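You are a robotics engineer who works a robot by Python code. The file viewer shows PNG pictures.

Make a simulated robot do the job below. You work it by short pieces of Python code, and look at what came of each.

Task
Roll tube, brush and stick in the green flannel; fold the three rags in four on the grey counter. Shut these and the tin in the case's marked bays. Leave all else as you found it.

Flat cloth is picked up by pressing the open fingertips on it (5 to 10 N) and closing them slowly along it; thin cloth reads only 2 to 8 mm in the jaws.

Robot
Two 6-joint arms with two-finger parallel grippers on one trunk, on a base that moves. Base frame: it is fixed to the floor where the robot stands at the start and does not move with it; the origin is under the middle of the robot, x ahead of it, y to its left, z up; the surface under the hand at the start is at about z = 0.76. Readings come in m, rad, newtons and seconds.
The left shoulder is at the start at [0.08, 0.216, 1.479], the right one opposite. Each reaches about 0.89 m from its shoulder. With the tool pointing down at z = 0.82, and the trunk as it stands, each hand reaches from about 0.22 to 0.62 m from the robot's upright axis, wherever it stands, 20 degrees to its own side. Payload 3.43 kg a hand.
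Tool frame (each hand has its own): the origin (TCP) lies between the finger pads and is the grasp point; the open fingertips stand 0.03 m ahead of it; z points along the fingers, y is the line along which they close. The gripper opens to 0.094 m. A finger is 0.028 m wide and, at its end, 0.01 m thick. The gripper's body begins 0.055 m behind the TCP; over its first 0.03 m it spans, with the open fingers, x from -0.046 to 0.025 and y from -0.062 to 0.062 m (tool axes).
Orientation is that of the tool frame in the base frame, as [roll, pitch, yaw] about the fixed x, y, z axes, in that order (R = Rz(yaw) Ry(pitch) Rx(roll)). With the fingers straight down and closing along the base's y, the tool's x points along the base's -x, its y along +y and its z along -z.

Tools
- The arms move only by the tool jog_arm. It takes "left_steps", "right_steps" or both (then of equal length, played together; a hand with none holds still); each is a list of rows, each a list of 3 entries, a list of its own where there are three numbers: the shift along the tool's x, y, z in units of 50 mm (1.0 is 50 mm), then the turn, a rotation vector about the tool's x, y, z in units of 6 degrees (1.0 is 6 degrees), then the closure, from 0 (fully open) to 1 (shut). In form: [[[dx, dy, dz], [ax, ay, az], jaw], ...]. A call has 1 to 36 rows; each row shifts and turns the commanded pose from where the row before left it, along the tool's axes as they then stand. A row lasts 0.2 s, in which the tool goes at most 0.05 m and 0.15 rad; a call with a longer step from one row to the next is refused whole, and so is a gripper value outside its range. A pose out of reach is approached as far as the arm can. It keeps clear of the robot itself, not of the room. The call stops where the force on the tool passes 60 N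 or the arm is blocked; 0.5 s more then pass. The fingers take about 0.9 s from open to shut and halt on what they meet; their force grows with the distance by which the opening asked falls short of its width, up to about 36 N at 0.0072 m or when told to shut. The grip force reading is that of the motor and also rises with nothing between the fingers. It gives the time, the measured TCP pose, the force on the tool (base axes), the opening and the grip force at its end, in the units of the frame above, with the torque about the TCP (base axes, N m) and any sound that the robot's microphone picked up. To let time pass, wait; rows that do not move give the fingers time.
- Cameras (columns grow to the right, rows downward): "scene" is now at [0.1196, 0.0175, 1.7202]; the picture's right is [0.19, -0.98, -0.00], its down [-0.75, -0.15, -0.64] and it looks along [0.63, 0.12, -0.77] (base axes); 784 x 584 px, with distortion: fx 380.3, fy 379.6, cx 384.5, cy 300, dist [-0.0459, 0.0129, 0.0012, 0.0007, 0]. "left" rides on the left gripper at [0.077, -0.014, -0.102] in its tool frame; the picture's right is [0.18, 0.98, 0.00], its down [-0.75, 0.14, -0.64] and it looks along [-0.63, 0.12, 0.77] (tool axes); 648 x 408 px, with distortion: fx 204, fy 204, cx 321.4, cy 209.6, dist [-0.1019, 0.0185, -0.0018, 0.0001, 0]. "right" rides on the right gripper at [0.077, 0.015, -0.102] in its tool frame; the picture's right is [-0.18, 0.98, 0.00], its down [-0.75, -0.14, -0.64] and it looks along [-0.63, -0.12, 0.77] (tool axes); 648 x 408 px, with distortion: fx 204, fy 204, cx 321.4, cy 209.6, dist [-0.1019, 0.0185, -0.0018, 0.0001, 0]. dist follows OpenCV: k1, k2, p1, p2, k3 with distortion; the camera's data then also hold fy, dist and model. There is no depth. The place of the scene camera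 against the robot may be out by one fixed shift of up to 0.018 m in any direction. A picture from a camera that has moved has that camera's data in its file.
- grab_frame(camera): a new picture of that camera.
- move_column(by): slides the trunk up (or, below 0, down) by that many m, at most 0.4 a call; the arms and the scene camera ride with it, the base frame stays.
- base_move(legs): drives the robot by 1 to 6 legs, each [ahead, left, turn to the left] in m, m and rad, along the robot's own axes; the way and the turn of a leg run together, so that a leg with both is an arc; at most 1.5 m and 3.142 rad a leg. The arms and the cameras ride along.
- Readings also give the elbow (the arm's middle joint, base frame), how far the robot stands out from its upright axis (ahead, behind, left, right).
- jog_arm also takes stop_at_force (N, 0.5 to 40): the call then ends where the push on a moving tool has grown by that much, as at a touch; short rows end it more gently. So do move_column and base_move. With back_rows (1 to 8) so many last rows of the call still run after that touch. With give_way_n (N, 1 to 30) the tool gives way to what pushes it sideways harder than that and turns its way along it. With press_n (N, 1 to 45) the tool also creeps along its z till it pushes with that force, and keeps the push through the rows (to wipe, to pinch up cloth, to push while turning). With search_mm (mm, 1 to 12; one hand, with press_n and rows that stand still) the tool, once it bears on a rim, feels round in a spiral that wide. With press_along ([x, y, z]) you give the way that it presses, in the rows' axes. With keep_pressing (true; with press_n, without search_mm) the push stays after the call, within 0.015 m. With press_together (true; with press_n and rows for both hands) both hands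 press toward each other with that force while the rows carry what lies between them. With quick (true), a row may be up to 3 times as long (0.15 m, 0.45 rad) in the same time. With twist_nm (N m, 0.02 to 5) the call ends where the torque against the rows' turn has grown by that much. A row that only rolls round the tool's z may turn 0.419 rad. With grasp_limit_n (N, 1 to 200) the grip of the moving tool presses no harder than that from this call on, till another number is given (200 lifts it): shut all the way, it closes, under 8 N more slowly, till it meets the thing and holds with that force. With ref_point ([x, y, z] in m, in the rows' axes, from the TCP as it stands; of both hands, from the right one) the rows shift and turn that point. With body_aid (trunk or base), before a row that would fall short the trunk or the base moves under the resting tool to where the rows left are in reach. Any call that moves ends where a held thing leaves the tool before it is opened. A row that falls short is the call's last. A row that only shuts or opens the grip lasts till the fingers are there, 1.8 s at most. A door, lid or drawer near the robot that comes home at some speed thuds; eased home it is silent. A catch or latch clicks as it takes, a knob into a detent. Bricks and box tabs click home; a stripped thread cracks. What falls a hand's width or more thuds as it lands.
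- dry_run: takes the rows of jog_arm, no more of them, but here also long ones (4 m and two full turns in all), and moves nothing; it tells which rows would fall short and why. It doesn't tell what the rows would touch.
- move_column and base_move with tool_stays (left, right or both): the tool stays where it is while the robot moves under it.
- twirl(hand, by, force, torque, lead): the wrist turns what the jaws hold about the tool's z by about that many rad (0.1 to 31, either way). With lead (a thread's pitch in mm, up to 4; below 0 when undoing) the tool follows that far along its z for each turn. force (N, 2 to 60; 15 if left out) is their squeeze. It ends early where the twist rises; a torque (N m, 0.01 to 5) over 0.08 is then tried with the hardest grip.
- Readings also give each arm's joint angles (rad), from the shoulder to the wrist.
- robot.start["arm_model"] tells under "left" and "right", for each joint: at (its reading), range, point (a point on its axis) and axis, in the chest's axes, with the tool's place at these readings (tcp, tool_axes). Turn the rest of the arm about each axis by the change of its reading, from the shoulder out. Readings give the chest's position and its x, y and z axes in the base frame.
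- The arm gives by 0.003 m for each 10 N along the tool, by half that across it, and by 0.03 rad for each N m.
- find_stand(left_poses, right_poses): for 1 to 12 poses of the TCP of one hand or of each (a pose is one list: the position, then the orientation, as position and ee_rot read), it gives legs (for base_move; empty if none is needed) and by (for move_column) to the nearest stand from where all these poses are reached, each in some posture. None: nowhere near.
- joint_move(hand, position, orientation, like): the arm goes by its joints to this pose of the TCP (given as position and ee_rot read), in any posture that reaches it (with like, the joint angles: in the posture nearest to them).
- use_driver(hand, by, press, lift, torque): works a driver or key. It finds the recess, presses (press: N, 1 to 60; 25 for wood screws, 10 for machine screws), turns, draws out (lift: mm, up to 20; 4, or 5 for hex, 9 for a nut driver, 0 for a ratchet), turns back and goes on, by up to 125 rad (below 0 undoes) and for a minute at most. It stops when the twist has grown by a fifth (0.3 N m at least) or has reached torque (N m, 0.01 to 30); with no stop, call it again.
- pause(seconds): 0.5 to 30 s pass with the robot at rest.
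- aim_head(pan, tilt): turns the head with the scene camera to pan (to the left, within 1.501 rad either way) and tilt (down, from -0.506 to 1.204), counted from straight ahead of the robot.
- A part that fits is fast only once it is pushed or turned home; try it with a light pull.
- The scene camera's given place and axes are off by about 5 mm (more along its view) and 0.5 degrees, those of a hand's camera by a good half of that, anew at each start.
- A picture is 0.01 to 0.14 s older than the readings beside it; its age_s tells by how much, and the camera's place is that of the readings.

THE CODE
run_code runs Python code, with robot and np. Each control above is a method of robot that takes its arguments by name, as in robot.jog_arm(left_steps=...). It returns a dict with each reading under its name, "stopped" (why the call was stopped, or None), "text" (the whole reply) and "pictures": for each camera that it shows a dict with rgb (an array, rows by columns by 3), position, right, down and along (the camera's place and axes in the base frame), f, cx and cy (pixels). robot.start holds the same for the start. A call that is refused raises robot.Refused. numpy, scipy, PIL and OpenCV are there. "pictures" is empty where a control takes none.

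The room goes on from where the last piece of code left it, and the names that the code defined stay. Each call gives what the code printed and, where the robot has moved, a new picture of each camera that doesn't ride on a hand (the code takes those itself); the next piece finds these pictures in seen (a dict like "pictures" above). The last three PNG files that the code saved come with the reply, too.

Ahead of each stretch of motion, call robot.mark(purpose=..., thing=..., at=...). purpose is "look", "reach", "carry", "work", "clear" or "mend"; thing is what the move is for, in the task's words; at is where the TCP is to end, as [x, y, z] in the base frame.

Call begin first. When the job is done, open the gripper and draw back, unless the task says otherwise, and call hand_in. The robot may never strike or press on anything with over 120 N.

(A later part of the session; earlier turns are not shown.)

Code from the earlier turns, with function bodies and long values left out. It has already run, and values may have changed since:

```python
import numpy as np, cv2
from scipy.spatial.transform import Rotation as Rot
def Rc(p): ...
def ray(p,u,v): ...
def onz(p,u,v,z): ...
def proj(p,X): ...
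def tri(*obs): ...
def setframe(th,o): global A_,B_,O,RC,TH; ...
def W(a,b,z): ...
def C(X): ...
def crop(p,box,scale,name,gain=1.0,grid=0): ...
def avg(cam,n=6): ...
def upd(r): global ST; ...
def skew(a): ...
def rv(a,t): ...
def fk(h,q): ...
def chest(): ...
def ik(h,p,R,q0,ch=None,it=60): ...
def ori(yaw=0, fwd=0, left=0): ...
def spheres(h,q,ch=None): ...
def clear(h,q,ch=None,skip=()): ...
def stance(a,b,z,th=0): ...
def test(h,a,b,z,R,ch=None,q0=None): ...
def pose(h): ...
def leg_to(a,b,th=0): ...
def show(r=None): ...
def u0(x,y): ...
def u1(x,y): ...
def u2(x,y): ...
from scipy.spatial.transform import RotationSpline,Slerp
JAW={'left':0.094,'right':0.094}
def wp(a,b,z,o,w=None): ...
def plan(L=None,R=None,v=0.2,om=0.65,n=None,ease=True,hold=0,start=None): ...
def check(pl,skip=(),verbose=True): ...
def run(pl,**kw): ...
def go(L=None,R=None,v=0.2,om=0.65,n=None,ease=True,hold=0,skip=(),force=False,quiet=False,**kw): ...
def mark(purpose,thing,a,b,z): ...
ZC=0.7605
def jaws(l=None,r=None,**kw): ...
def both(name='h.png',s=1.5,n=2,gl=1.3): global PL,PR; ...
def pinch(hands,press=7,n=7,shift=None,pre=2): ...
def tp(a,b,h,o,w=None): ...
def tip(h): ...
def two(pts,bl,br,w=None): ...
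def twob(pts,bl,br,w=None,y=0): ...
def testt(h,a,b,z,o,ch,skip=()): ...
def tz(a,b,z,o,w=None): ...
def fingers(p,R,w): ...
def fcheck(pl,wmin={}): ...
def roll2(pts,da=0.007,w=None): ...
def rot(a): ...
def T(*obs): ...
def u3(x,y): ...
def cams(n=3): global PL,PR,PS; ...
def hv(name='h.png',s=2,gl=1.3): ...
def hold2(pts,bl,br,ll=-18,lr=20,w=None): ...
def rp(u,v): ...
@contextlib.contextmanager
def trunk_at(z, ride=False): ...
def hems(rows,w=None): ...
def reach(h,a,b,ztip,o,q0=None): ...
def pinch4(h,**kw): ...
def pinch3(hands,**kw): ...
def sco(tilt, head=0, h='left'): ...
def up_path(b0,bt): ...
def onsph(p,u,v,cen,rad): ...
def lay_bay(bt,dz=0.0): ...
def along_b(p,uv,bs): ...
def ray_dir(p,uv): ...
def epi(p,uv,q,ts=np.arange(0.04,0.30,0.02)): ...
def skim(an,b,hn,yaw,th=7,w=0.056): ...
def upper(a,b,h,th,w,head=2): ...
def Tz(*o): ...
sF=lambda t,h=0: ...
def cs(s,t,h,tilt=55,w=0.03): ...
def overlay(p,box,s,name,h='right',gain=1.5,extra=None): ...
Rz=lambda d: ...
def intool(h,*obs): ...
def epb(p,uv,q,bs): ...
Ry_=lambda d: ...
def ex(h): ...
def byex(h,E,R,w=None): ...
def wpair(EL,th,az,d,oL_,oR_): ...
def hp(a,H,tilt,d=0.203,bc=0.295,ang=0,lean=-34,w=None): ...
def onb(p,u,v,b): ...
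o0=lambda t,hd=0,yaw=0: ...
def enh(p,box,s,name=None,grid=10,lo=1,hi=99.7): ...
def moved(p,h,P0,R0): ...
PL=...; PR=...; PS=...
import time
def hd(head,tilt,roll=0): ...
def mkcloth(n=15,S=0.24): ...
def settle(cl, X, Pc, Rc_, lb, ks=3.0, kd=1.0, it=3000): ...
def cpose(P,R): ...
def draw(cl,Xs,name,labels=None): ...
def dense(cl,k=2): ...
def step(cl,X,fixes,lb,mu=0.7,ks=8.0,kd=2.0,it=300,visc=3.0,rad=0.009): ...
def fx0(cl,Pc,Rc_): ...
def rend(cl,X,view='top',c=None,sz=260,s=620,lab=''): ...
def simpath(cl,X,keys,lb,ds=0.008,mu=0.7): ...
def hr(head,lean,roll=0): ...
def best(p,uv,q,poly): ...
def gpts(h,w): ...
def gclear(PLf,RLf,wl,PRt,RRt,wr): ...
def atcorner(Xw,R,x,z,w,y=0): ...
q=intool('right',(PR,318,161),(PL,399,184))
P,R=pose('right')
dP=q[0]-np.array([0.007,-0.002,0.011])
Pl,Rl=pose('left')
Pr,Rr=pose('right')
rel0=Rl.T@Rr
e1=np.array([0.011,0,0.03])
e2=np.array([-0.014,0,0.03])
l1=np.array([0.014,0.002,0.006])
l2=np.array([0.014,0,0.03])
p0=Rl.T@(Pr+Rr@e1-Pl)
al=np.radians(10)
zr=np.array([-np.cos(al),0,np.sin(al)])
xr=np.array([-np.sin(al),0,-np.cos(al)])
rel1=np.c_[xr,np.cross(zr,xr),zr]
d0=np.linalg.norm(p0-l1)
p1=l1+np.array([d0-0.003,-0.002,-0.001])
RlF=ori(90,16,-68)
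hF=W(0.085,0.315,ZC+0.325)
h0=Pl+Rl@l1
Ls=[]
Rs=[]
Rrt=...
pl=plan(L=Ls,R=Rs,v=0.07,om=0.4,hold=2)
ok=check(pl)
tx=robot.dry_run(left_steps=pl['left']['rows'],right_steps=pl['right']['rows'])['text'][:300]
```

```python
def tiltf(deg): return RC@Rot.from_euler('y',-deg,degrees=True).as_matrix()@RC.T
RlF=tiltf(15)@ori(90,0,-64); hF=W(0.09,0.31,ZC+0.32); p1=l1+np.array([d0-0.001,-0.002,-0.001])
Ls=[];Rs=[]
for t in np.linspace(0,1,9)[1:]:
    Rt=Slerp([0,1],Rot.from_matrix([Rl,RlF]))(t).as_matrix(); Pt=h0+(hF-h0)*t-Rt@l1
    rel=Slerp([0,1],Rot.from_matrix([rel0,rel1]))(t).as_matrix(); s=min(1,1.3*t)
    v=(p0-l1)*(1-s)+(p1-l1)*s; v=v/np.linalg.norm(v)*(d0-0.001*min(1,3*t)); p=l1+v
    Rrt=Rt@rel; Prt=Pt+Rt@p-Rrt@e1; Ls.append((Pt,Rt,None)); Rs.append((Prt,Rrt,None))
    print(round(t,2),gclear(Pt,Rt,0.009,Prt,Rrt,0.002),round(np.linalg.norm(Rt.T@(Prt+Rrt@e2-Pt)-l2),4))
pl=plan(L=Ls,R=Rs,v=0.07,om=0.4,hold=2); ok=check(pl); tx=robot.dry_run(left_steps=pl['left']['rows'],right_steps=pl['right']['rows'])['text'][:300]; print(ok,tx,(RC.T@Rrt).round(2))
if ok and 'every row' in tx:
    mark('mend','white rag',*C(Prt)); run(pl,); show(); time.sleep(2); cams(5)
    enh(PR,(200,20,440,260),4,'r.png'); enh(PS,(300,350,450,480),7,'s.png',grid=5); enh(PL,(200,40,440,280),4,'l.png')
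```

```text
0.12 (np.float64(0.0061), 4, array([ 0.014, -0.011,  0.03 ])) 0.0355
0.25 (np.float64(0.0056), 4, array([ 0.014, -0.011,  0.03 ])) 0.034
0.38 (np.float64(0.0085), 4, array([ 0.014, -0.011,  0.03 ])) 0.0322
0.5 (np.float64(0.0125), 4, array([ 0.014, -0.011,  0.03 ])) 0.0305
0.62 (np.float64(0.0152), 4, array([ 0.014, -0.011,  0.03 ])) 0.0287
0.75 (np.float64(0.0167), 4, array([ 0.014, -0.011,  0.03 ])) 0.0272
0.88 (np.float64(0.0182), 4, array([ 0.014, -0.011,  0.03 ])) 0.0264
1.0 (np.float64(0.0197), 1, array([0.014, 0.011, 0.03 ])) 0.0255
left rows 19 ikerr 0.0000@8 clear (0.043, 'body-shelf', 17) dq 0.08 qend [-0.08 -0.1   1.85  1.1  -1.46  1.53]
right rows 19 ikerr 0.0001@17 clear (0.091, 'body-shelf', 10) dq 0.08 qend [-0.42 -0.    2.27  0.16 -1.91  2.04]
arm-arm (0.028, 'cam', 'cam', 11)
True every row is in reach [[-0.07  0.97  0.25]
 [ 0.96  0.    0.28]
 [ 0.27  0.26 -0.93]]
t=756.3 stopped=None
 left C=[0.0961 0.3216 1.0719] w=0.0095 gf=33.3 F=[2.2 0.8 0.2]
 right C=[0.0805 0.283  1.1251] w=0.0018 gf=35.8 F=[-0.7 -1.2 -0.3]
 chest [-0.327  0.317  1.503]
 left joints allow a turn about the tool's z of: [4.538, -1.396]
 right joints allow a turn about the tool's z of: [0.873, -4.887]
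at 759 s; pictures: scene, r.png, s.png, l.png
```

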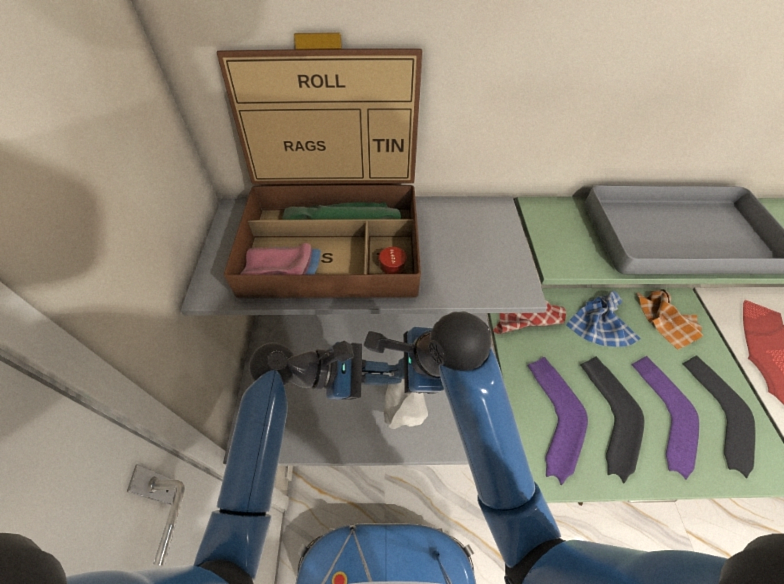

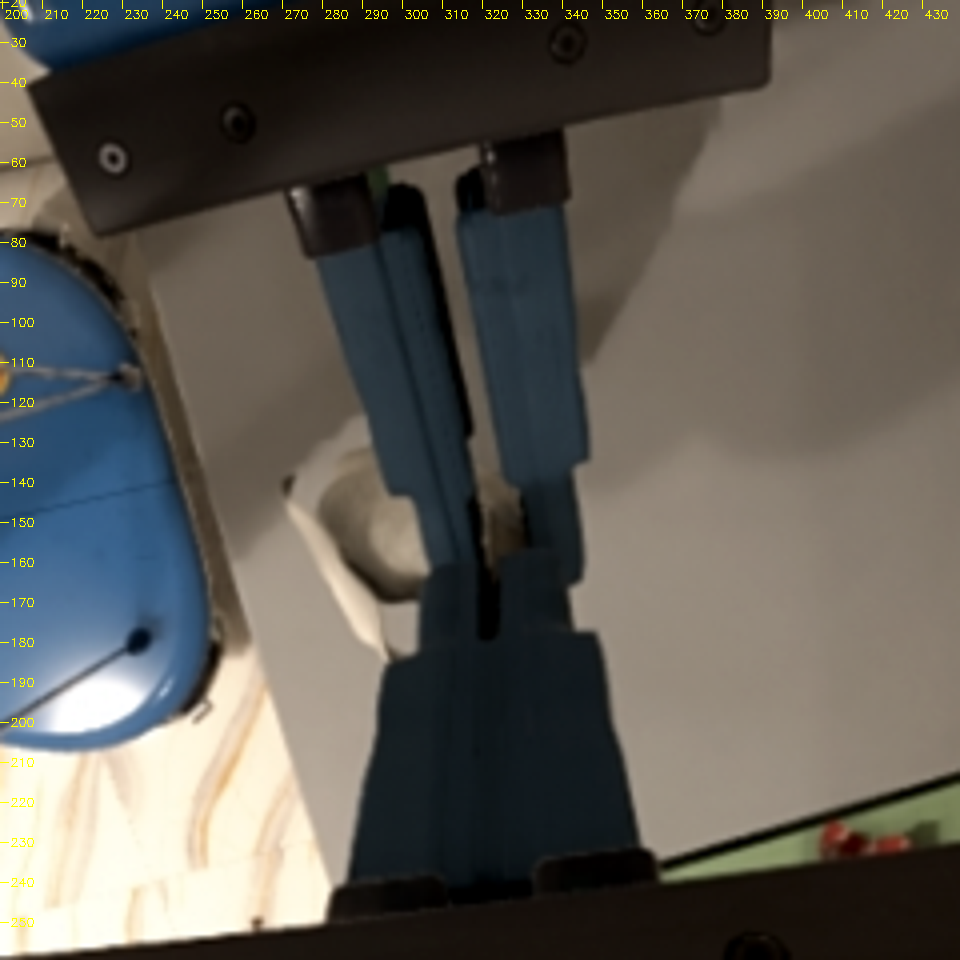

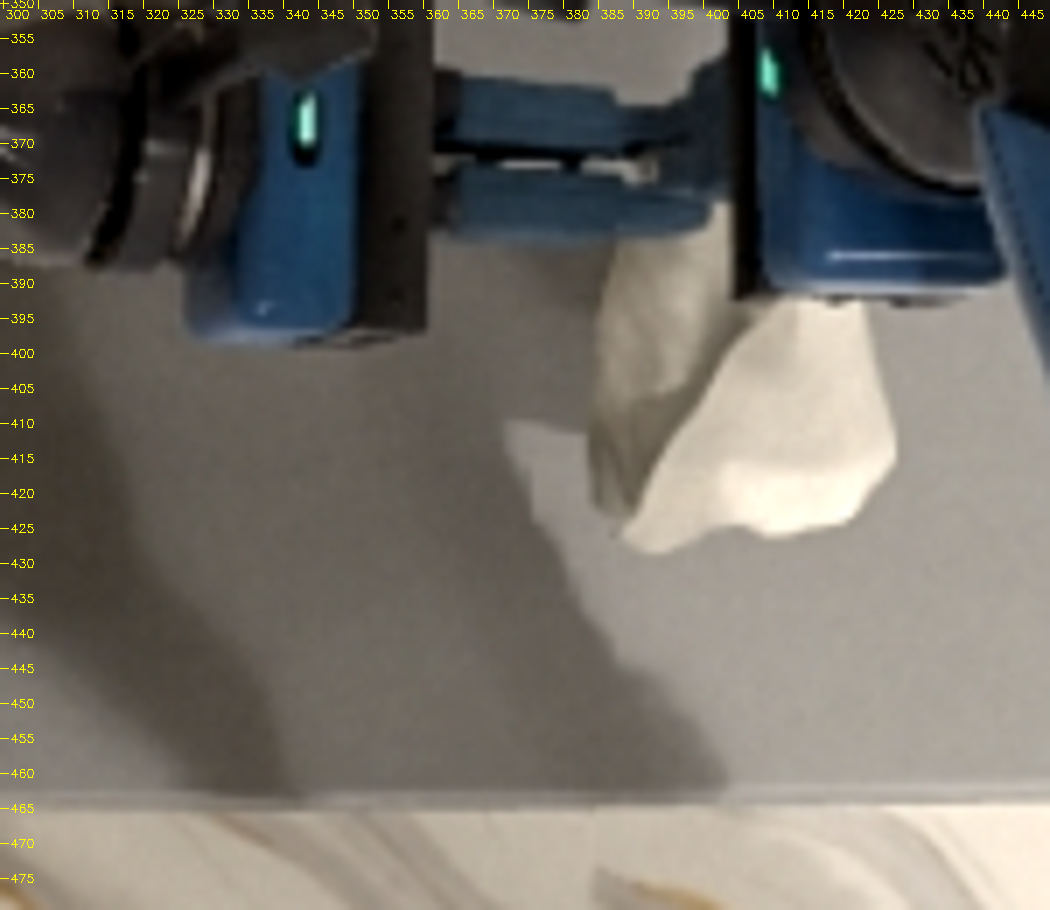

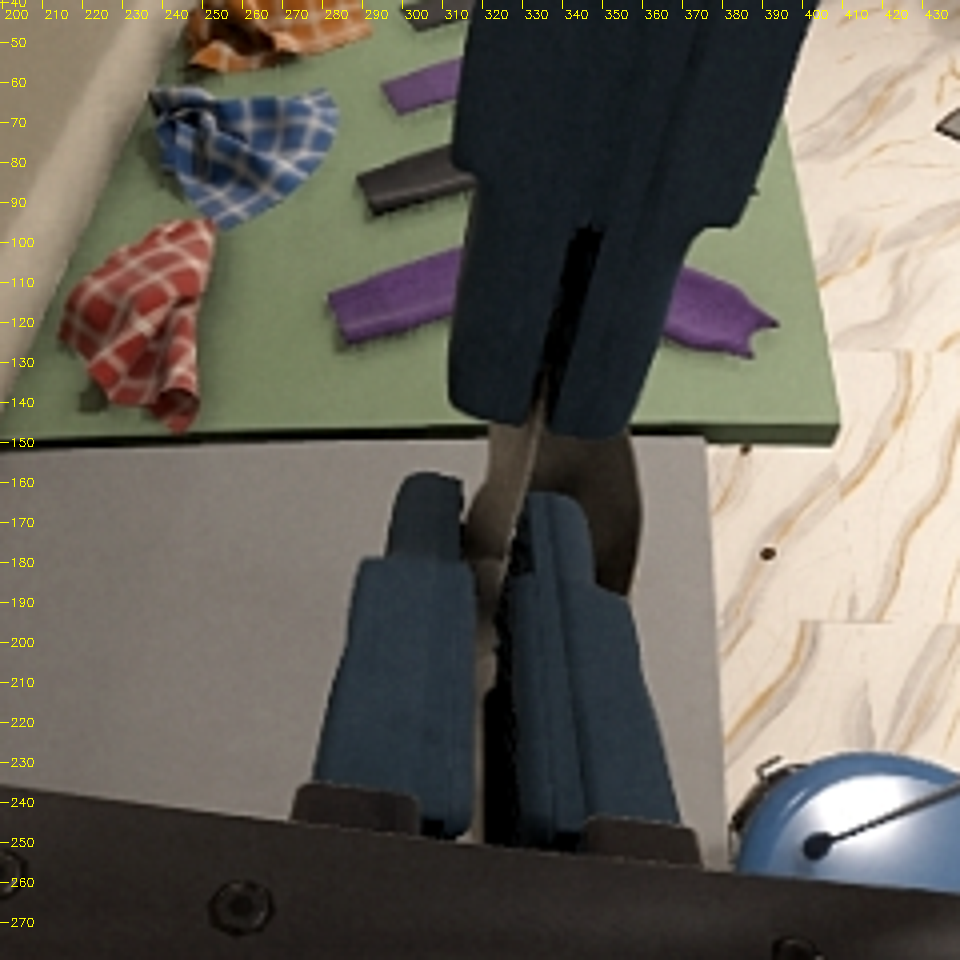

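```python
t0_=tip('left'); print(t0_,C(pose('right')[0]+pose('right')[1]@e1)-[0,0,ZC])
mark('reach','white rag',0.095,0.32,ZC+0.215)
jaws(l=0.02)
go(L=[tp(t0_[0]+0.002,t0_[1]-0.006,t0_[2]-0.03,tiltf(10)@ori(90,0,-67),0.02),tp(t0_[0]+0.002,t0_[1]-0.008,t0_[2]-0.095,Rz(10)@ori(90,0,-72),0.018)],v=0.06,om=0.3,hold=1)
time.sleep(1); cams(5)
enh(PR,(200,20,440,260),4,'r.png'); enh(PS,(330,350,450,470),8,'s.png',grid=5); enh(PL,(220,60,420,280),4.5,'l.png')
```

```text
[0.0997 0.2947 0.2988] [0.08711923 0.30169615 0.33955065]
left rows 11 ikerr 0.0001@1 clear (0.042, 'body-shelf', 0) dq 0.06 qend [-0.08 -0.08  1.44  1.3  -1.27  1.45]
arm-arm (0.032, 'cam', 'cam', 0)
t=761.9 stopped=None
 left C=[0.096  0.315  0.9735] w=0.0185 gf=0.0 F=[ 0.5 -1.1  2.8]
 right C=[0.0805 0.283  1.125 ] w=0.0018 gf=36.2 F=[-0.3 -0.9 -0.7]
 chest [-0.327  0.316  1.503]
 left joints allow a turn about the tool's z of: [4.363, -1.571]
at 762 s; pictures: scene, r.png, s.png, l.png
```

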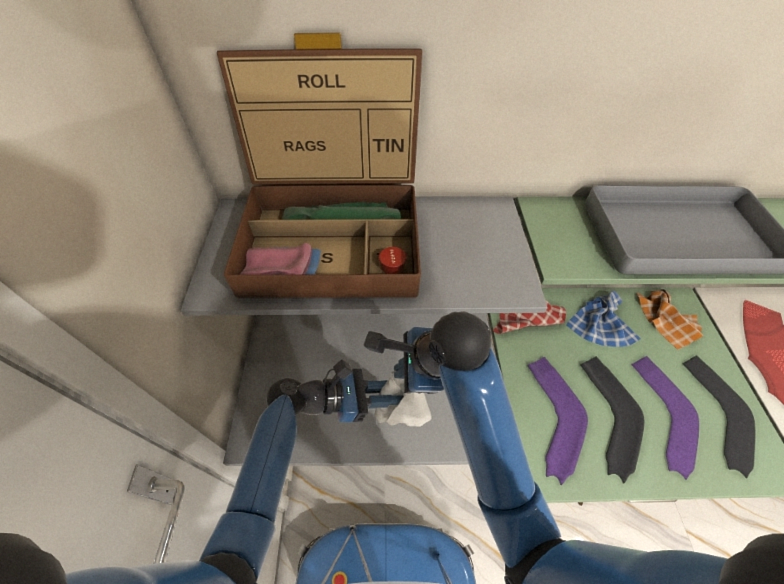

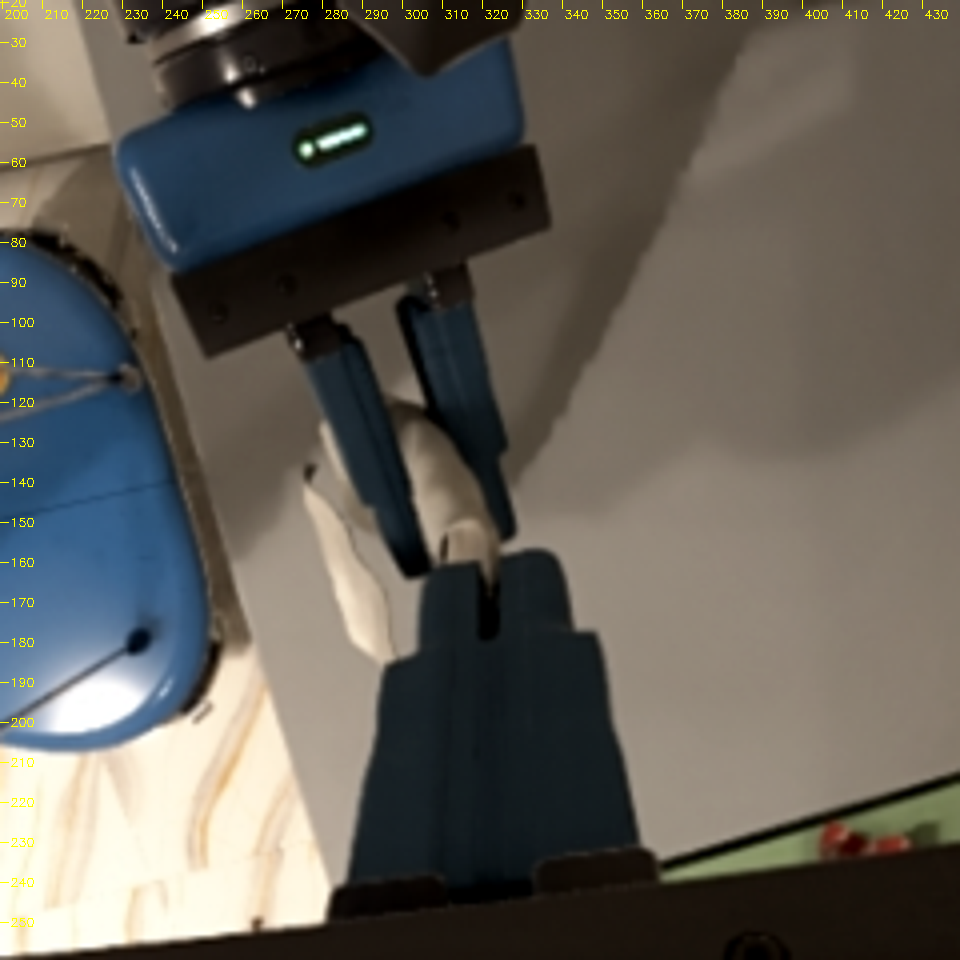

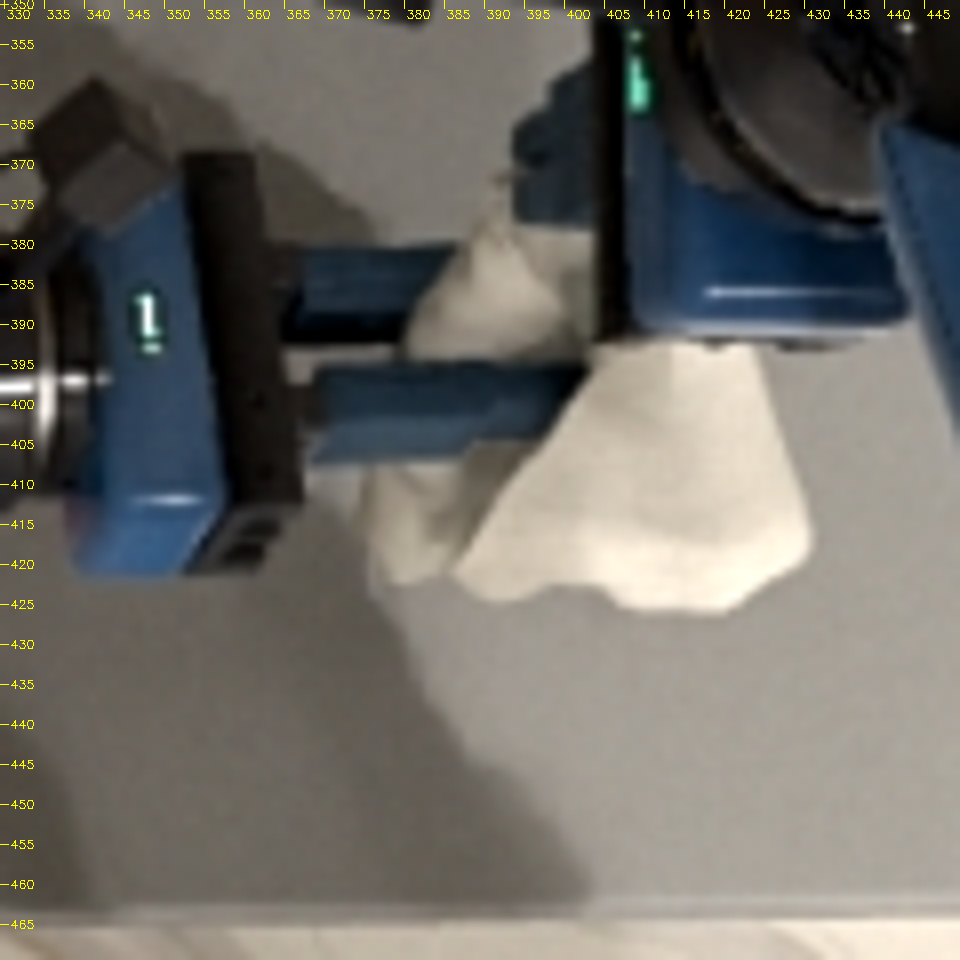

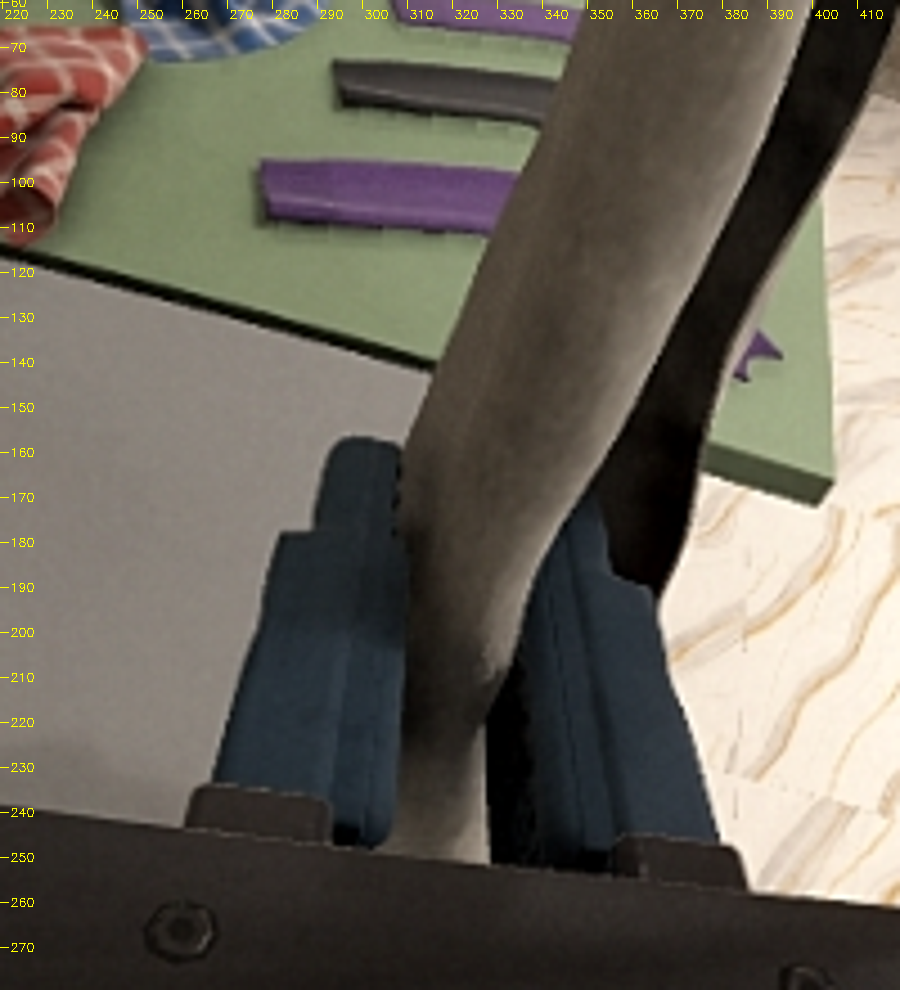

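```python
cams(10)
enh(PR,(265,105,335,195),11,'r.png',grid=5); enh(PS,(365,365,415,432),15,'s.png',grid=5,lo=25); enh(PL,(290,0,450,260),4,'l.png',lo=0.5,hi=70)
```

```text
at 762 s; pictures: r.png, s.png, l.png
```

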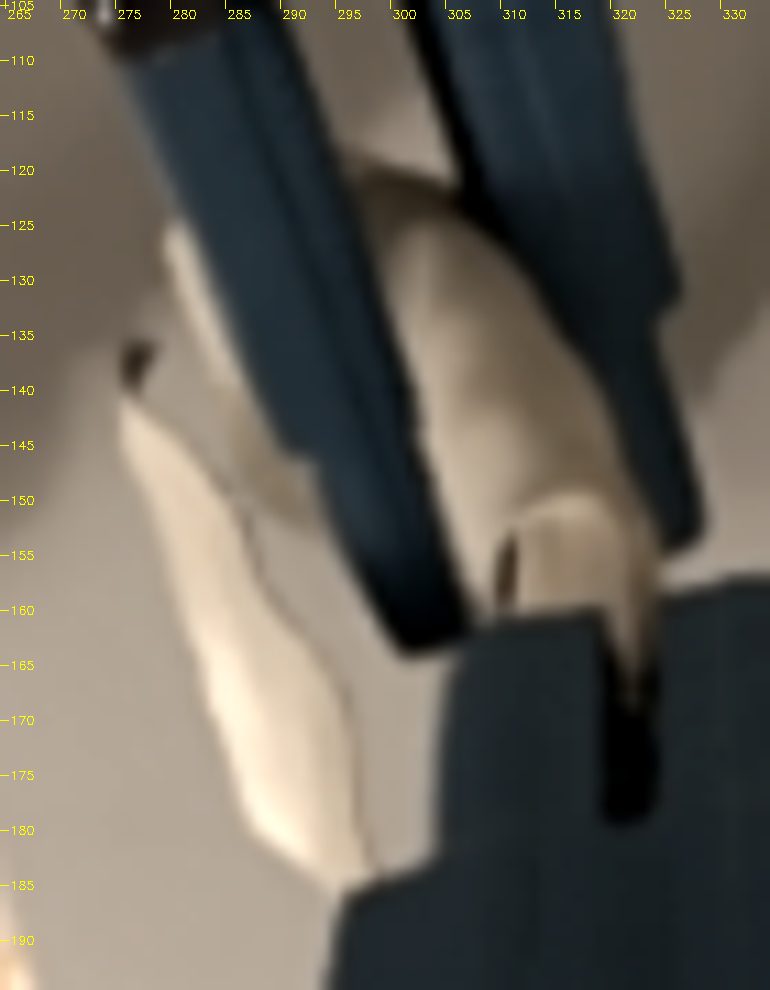

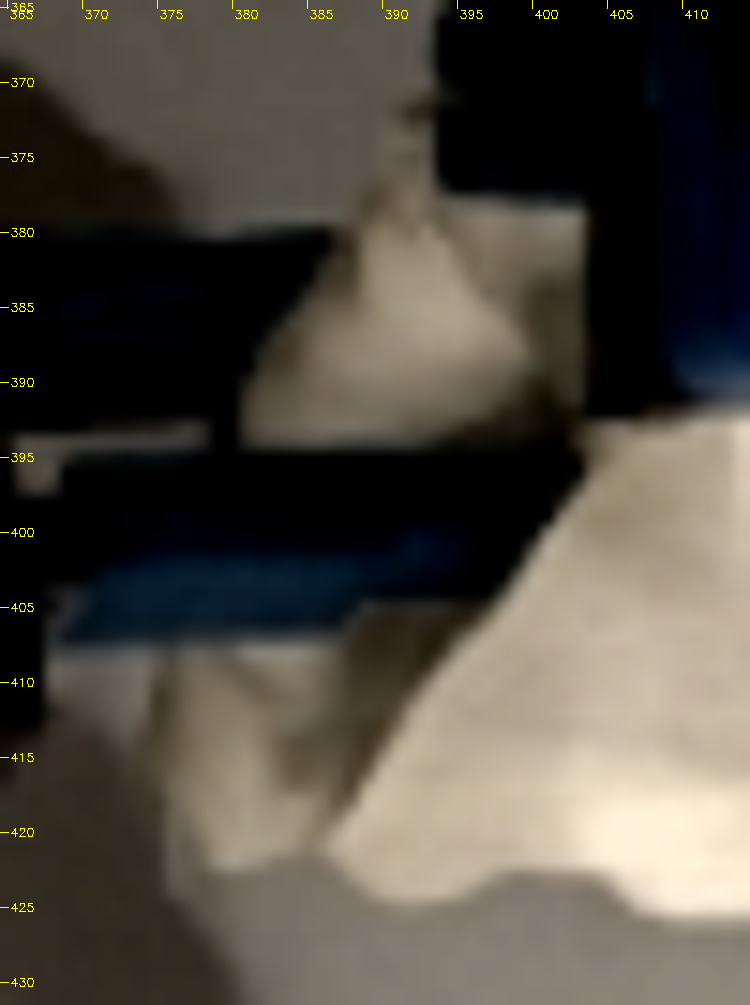

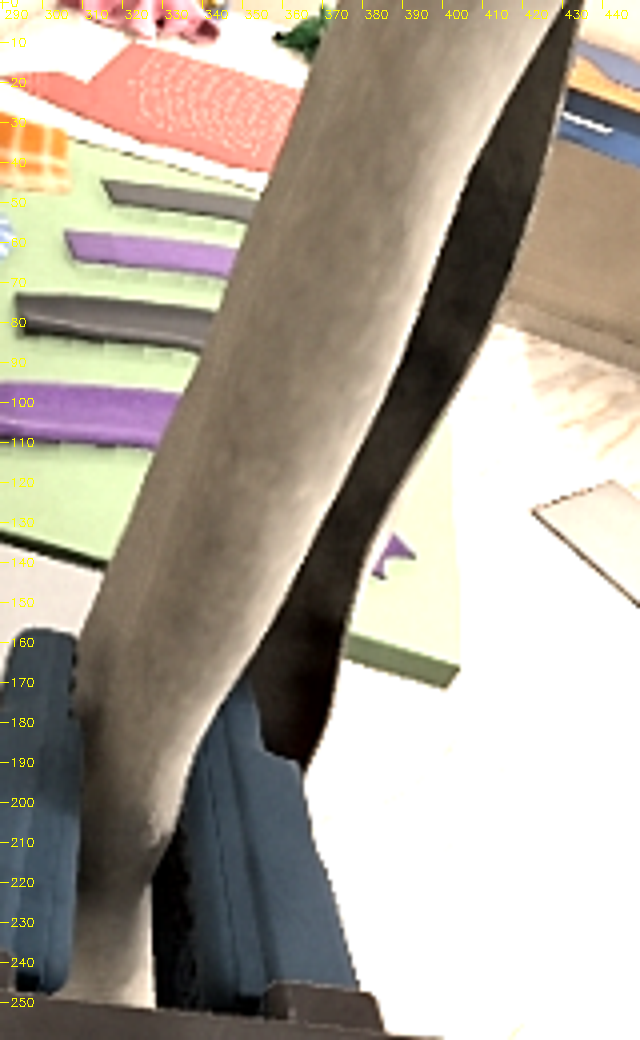

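```python
mark('mend','white rag',0.05,0.40,ZC+0.14)
go(L=[tp(0.098,0.305,0.17,Rz(12)@ori(90,0,-72),0.036),tp(0.085,0.345,0.14,Rz(20)@ori(90,0,-70),0.04),tp(0.06,0.375,0.125,Rz(28)@ori(90,0,-68),0.04)],v=0.07,om=0.3,hold=1)
time.sleep(2); cams(6)
enh(PR,(240,90,350,200),8,'r.png'); enh(PS,(340,355,440,440),10,'s.png',grid=5); enh(PL,(250,0,470,260),4,'l.png')
```

```text
left rows 12 ikerr 0.0001@11 clear (0.048, 'fore-handle', 10) dq 0.04 qend [ 0.17 -0.27  1.4   1.33 -1.13  1.24]
arm-arm (0.128, 'cam', 'body', 0)
t=764.7 stopped=None
 left C=[0.0471 0.3999 0.8977] w=0.0406 gf=0.0 F=[ 0.7 -0.9  2.5]
 right C=[0.0802 0.283  1.1251] w=0.0018 gf=36.3 F=[-0.2 -1.  -0.7]
 chest [-0.328  0.316  1.503]
 left joints allow a turn about the tool's z of: [4.189, -1.745]
at 766 s; pictures: scene, r.png, s.png, l.png
```

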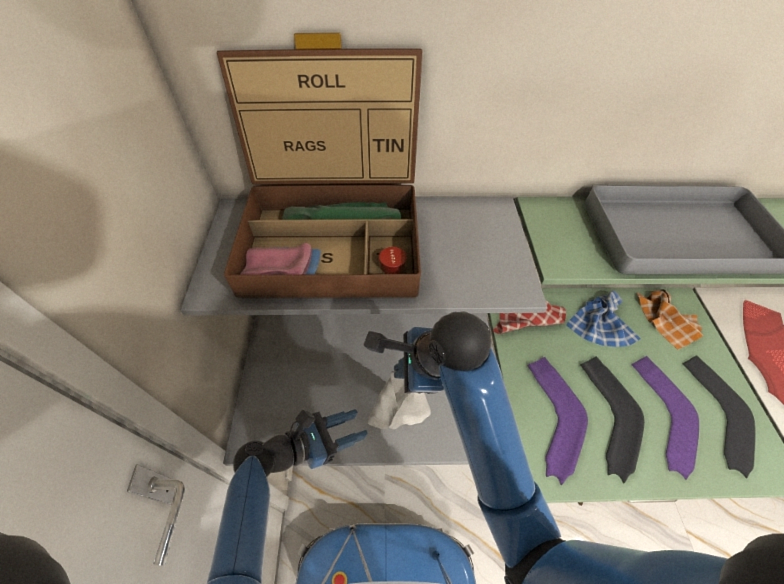

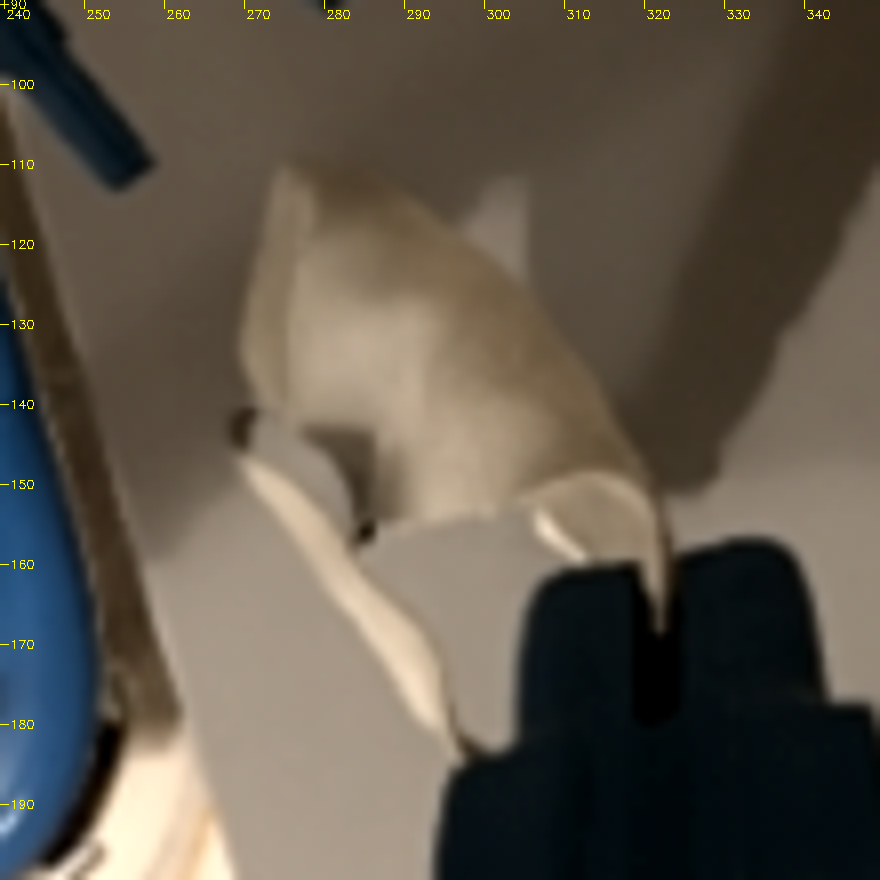

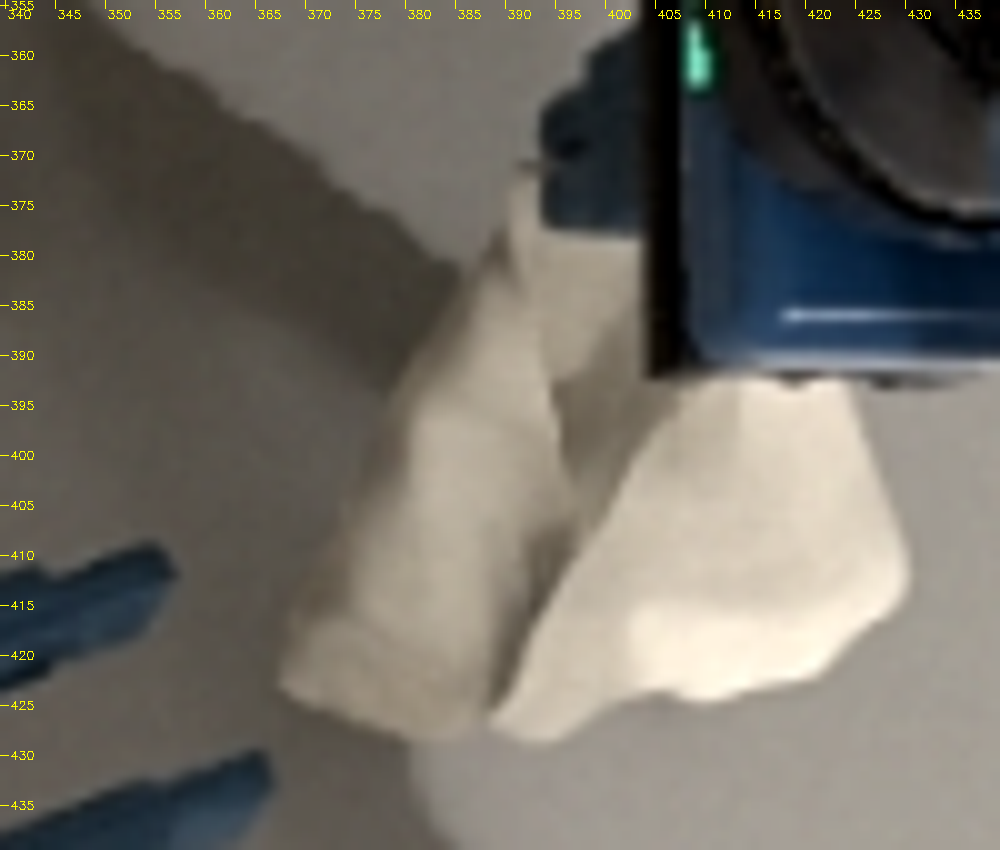

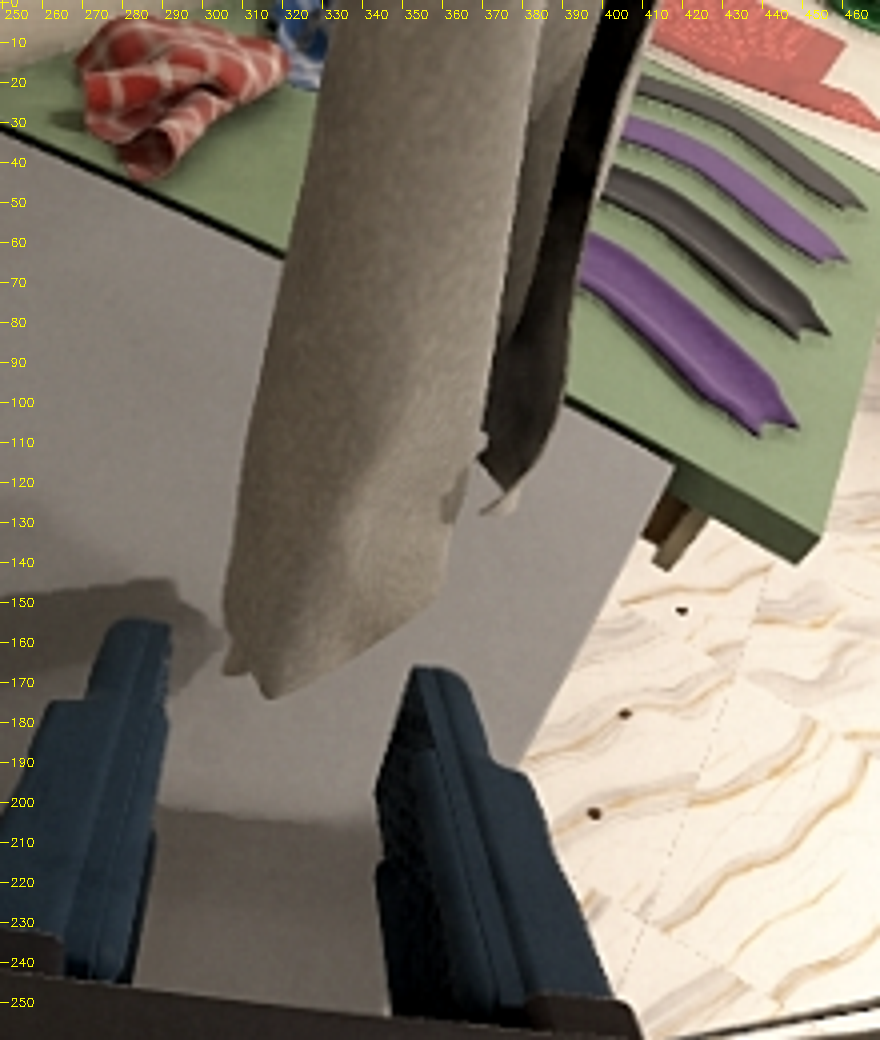

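```python
print('B',T((PR,270,146),(PS,388,427),(PL,377,123)),T((PR,270,141),(PL,370,128)))
def hl(head,lean,roll=0): return Rz(head+90)@ori(90+roll,0,-lean)
P,R=pose('right')
N=24; w=np.ones(N); w[:3]=[0.35,0.6,0.85]; w[-6:]=[0.9,0.75,0.6,0.45,0.3,0.18]; w=w/w.sum()*258
pll=plan(L=[tp(0.11,0.41,0.13,hl(-90,64),0.04),tp(0.17,0.41,0.135,hl(-120,60),0.04),tp(0.205,0.375,0.14,hl(-148,60),0.04)],n=N)
rowsR=[[[0,0,0],[0,0,-x/6],1.0] for x in w]; Rs_=[R@Rot.from_euler('z',-x,degrees=True).as_matrix() for x in np.r_[0,np.cumsum(w)]]
pl={'left':pll['left'],'right':dict(rows=rowsR,P=[P]*(N+1),R=Rs_)}
ok=check(pl); tx=robot.dry_run(left_steps=pl['left']['rows'],right_steps=rowsR)['text'][:300]; print(ok,tx,w.max())
for (a,b,hh,head,ln) in((0.09,0.32,0.13,-155,62),(0.09,0.32,0.13,-165,62),(0.09,0.32,0.13,-155,72),(0.09,0.32,0.13,-175,55)):
    p2=plan(L=[tp(0.11,0.41,0.13,hl(-90,64),0.04),tp(0.205,0.375,0.14,hl(-148,60),0.04),tp(a,b,hh,hl(head,ln))]); print(head,ln,end=' '); check(p2)
```

```text
B (array([0.047, 0.308, 0.14 ]), [0.0021, 0.0043, 0.0024]) (array([0.051, 0.314, 0.139]), [0.0004, 0.0004])
left rows 24 ikerr 0.1000@24 clear (-0.046, 'fore-shelf', 18) dq 0.33 qend [-0.08  0.84  0.17  0.52 -1.82  0.53]
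right rows 24 ikerr 0.0001@19 clear (0.08, 'cam-cright', 24) dq 0.23 qend [-0.43 -0.    2.27  0.15 -1.91 -2.47]
arm-arm (0.134, 'upper', 'body', 24)
False left hand would fall short: row 14, 15, 16, 17, 18, 19, 20, 21, 22, 23, 24 (row 14: the arm is stretched; short by 0.011 m and 0.07 rad; no clear posture reaches the last pose from here; with body_aid the robot looks for a place from which the rows are in reach) 12.912912912912912
-155 62 left rows 16 ikerr 0.1033@12 clear (-0.046, 'fore-shelf', 9) dq 0.60 qend [-0.23  0.81  0.04  0.56 -1.75  0.48]
arm-arm (0.056, 'upper', 'cam', 16)
-165 62 left rows 16 ikerr 0.1036@12 clear (-0.046, 'fore-shelf', 9) dq 0.60 qend [-0.29  0.83  0.03  0.45 -1.81  0.4 ]
arm-arm (0.039, 'fore', 'cam', 16)
-155 72 left rows 16 ikerr 0.1085@13 clear (-0.046, 'fore-shelf', 9) dq 0.60 qend [-0.21  0.78  0.04  0.59 -1.88  0.45]
arm-arm (0.063, 'upper', 'cam', 16)
-175 55 left rows 17 ikerr 0.1046@13 clear (-0.046, 'fore-shelf', 10) dq 0.40 qend [-0.35  0.71  0.33  0.35 -1.91  0.39]
arm-arm (0.028, 'fore', 'cam', 17)
at 766 s; pictures: scene
```

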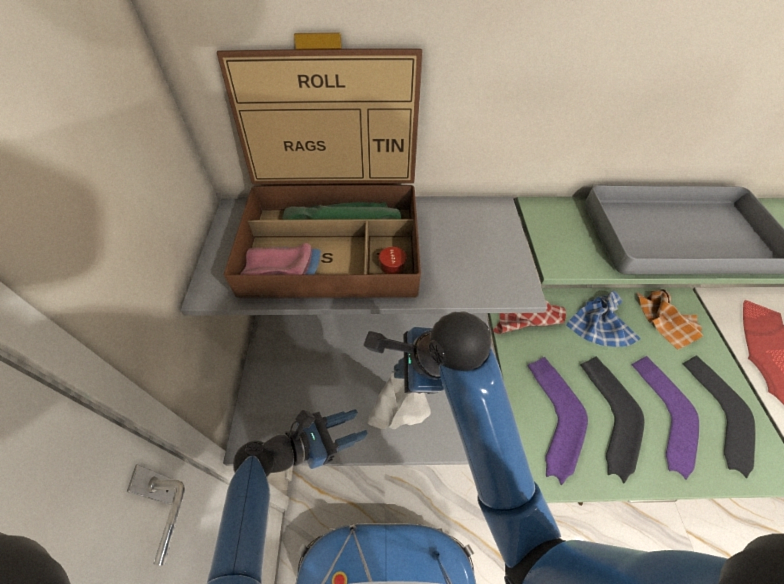

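```python
for (a,b,hh,head,ln) in((0.04,0.32,0.13,-115,65),(0.04,0.32,0.13,-125,65),(0.04,0.32,0.13,-135,62),(0.07,0.35,0.14,-125,62),(0.08,0.36,0.14,-115,62),(0.09,0.37,0.14,-125,62),(0.07,0.30,0.13,-125,65)):
    p2=plan(L=[tp(0.06,0.38,0.13,hl(-90,64),0.04),tp(a,b,hh,hl(head,ln))]); print(a,b,head,ln,end=' '); check(p2)
eR=np.array([0.011,0,0.03]); print(ex('right'))
P,R=pose('right')
for (a,b,hh,dt) in((0.04,0.30,0.33,3),(0.04,0.30,0.33,6),(0.05,0.30,0.33,2),(0.03,0.27,0.325,6)):
    p2=plan(R=[byex('right',[a,b,hh],tiltf(dt)@R)]); print(a,b,dt,end=' '); check(p2)
```

```text
0.04 0.32 -115 65 left rows 9 ikerr 0.0000@2 clear (0.038, 'fore-handle', 3) dq 0.12 qend [-0.05  0.19  0.96  1.01 -1.71  1.02]
arm-arm (0.173, 'cam', 'body', 9)
0.04 0.32 -125 65 left rows 10 ikerr 0.0000@8 clear (0.038, 'fore-handle', 2) dq 0.13 qend [-0.09  0.32  0.77  0.93 -1.77  0.9 ]
arm-arm (0.169, 'fore', 'cam', 10)
0.04 0.32 -135 62 left rows 11 ikerr 0.0000@10 clear (0.038, 'fore-handle', 2) dq 0.13 qend [-0.15  0.41  0.66  0.82 -1.81  0.81]
arm-arm (0.139, 'fore', 'cam', 11)
0.07 0.35 -125 62 left rows 10 ikerr 0.0000@8 clear (0.037, 'fore-handle', 3) dq 0.13 qend [-0.03  0.37  0.77  0.86 -1.82  0.9 ]
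arm-arm (0.167, 'fore', 'cam', 10)
0.08 0.36 -115 62 left rows 9 ikerr 0.0000@7 clear (0.037, 'fore-handle', 2) dq 0.12 qend [ 0.04  0.28  0.9   0.93 -1.77  1.  ]
arm-arm (0.192, 'cam', 'body', 9)
0.09 0.37 -125 62 left rows 10 ikerr 0.0001@9 clear (0.027, 'fore-shelf', 10) dq 0.14 qend [ 0.01  0.47  0.6   0.82 -1.8   0.81]
arm-arm (0.154, 'upper', 'cam', 10)
0.07 0.3 -125 65 left rows 10 ikerr 0.0001@8 clear (0.037, 'fore-handle', 3) dq 0.18 qend [-0.13  0.5   0.47  0.94 -1.67  0.82]
arm-arm (0.124, 'upper', 'cam', 10)
[0.0868952  0.30169491 0.33956877]
0.04 0.3 3 right rows 3 ikerr 0.0000@3 clear (0.094, 'body-shelf', 0) dq 0.06 qend [-0.52 -0.17  2.39  0.09 -1.82  2.08]
arm-arm (0.216, 'cam', 'cam', 3)
0.04 0.3 6 right rows 3 ikerr 0.0000@3 clear (0.094, 'body-shelf', 0) dq 0.07 qend [-0.54 -0.2   2.41  0.05 -1.75  2.08]
arm-arm (0.215, 'cam', 'cam', 3)
0.05 0.3 2 right rows 2 ikerr 0.0000@2 clear (0.094, 'body-shelf', 0) dq 0.07 qend [-0.49 -0.13  2.36  0.11 -1.84  2.07]
arm-arm (0.216, 'cam', 'cam', 2)
0.03 0.27 6 right rows 3 ikerr 0.0000@3 clear (0.094, 'body-shelf', 0) dq 0.10 qend [-0.45 -0.28  2.45  0.1  -1.73  2.  ]
arm-arm (0.218, 'cam', 'body', 0)
at 766 s; pictures: none, as the robot has not moved
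```

```python
P,R=pose('right'); TOT=275
w=np.array([3,6,8,8,8]+[13]*15+[12,10,8,6,4,2.5],float); w[5:]*=(TOT-33)/w[5:].sum(); N=len(w)
sh=np.r_[0,np.cumsum([0.12,0.25,0.28,0.23,0.12]),np.ones(N-5)]; dP=RC@np.array([-0.052,0,-0.004])
Ps=[P+dP*s for s in sh]; Rs_=[R@Rot.from_euler('z',-x,degrees=True).as_matrix() for x in np.r_[0,np.cumsum(w)]]
rowsR=[[(Rs_[i].T@(Ps[i+1]-Ps[i])/0.05).tolist() if i<5 else [0,0,0],[0,0,-w[i]/6],1.0] for i in range(N)]
pll=plan(L=[tp(0.08,0.40,0.13,hl(-80,66),0.04),tp(0.09,0.412,0.135,hl(-100,63),0.04),tp(0.085,0.405,0.138,hl(-120,62),0.04)],n=14,hold=N-14)
pl={'left':pll['left'],'right':dict(rows=rowsR,P=Ps,R=Rs_)}
pl['left']['P']=list(pl['left']['P'])+[pl['left']['P'][-1]]*(N-14); pl['left']['R']=list(pl['left']['R'])+[pl['left']['R'][-1]]*(N-14)
ok=check(pl); tx=robot.dry_run(left_steps=pl['left']['rows'],right_steps=rowsR)['text'][:300]; print(ok,tx,w.max())
if ok and 'every row' in tx:
    mark('mend','white rag',0.098,0.428,ZC+0.152)
    run(pl); show(); time.sleep(2.5); cams(6)
    enh(PR,(230,70,400,230),6,'r.png'); enh(PS,(330,360,460,490),8,'s.png',grid=5); enh(PL,(220,0,440,260),4,'l.png')
```

```text
left rows 26 ikerr 0.0000@2 clear (0.026, 'fore-handle', 5) dq 0.10 qend [ 0.12  0.39  0.73  0.82 -1.84  0.84]
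right rows 26 ikerr 0.0001@22 clear (0.094, 'body-shelf', 0) dq 0.23 qend [-0.51 -0.13  2.39  0.12 -1.9  -2.7 ]
arm-arm (0.171, 'upper', 'body', 22)
True every row is in reach 13.246315789473684
t=771.2 stopped=None
 left C=[0.0984 0.4283 0.9124] w=0.0406 gf=0.0 F=[0.3 1.7 0.9]
 right C=[0.0285 0.283  1.1201] w=0.0018 gf=35.8 F=[-2.8  0.6 -2.7]
 chest [-0.327  0.317  1.503]
 left joints allow a turn about the tool's z of: [3.84, -2.094]
 right joints allow a turn about the tool's z of: [5.585, -0.175]
at 774 s; pictures: scene, r.png, s.png, l.png
```

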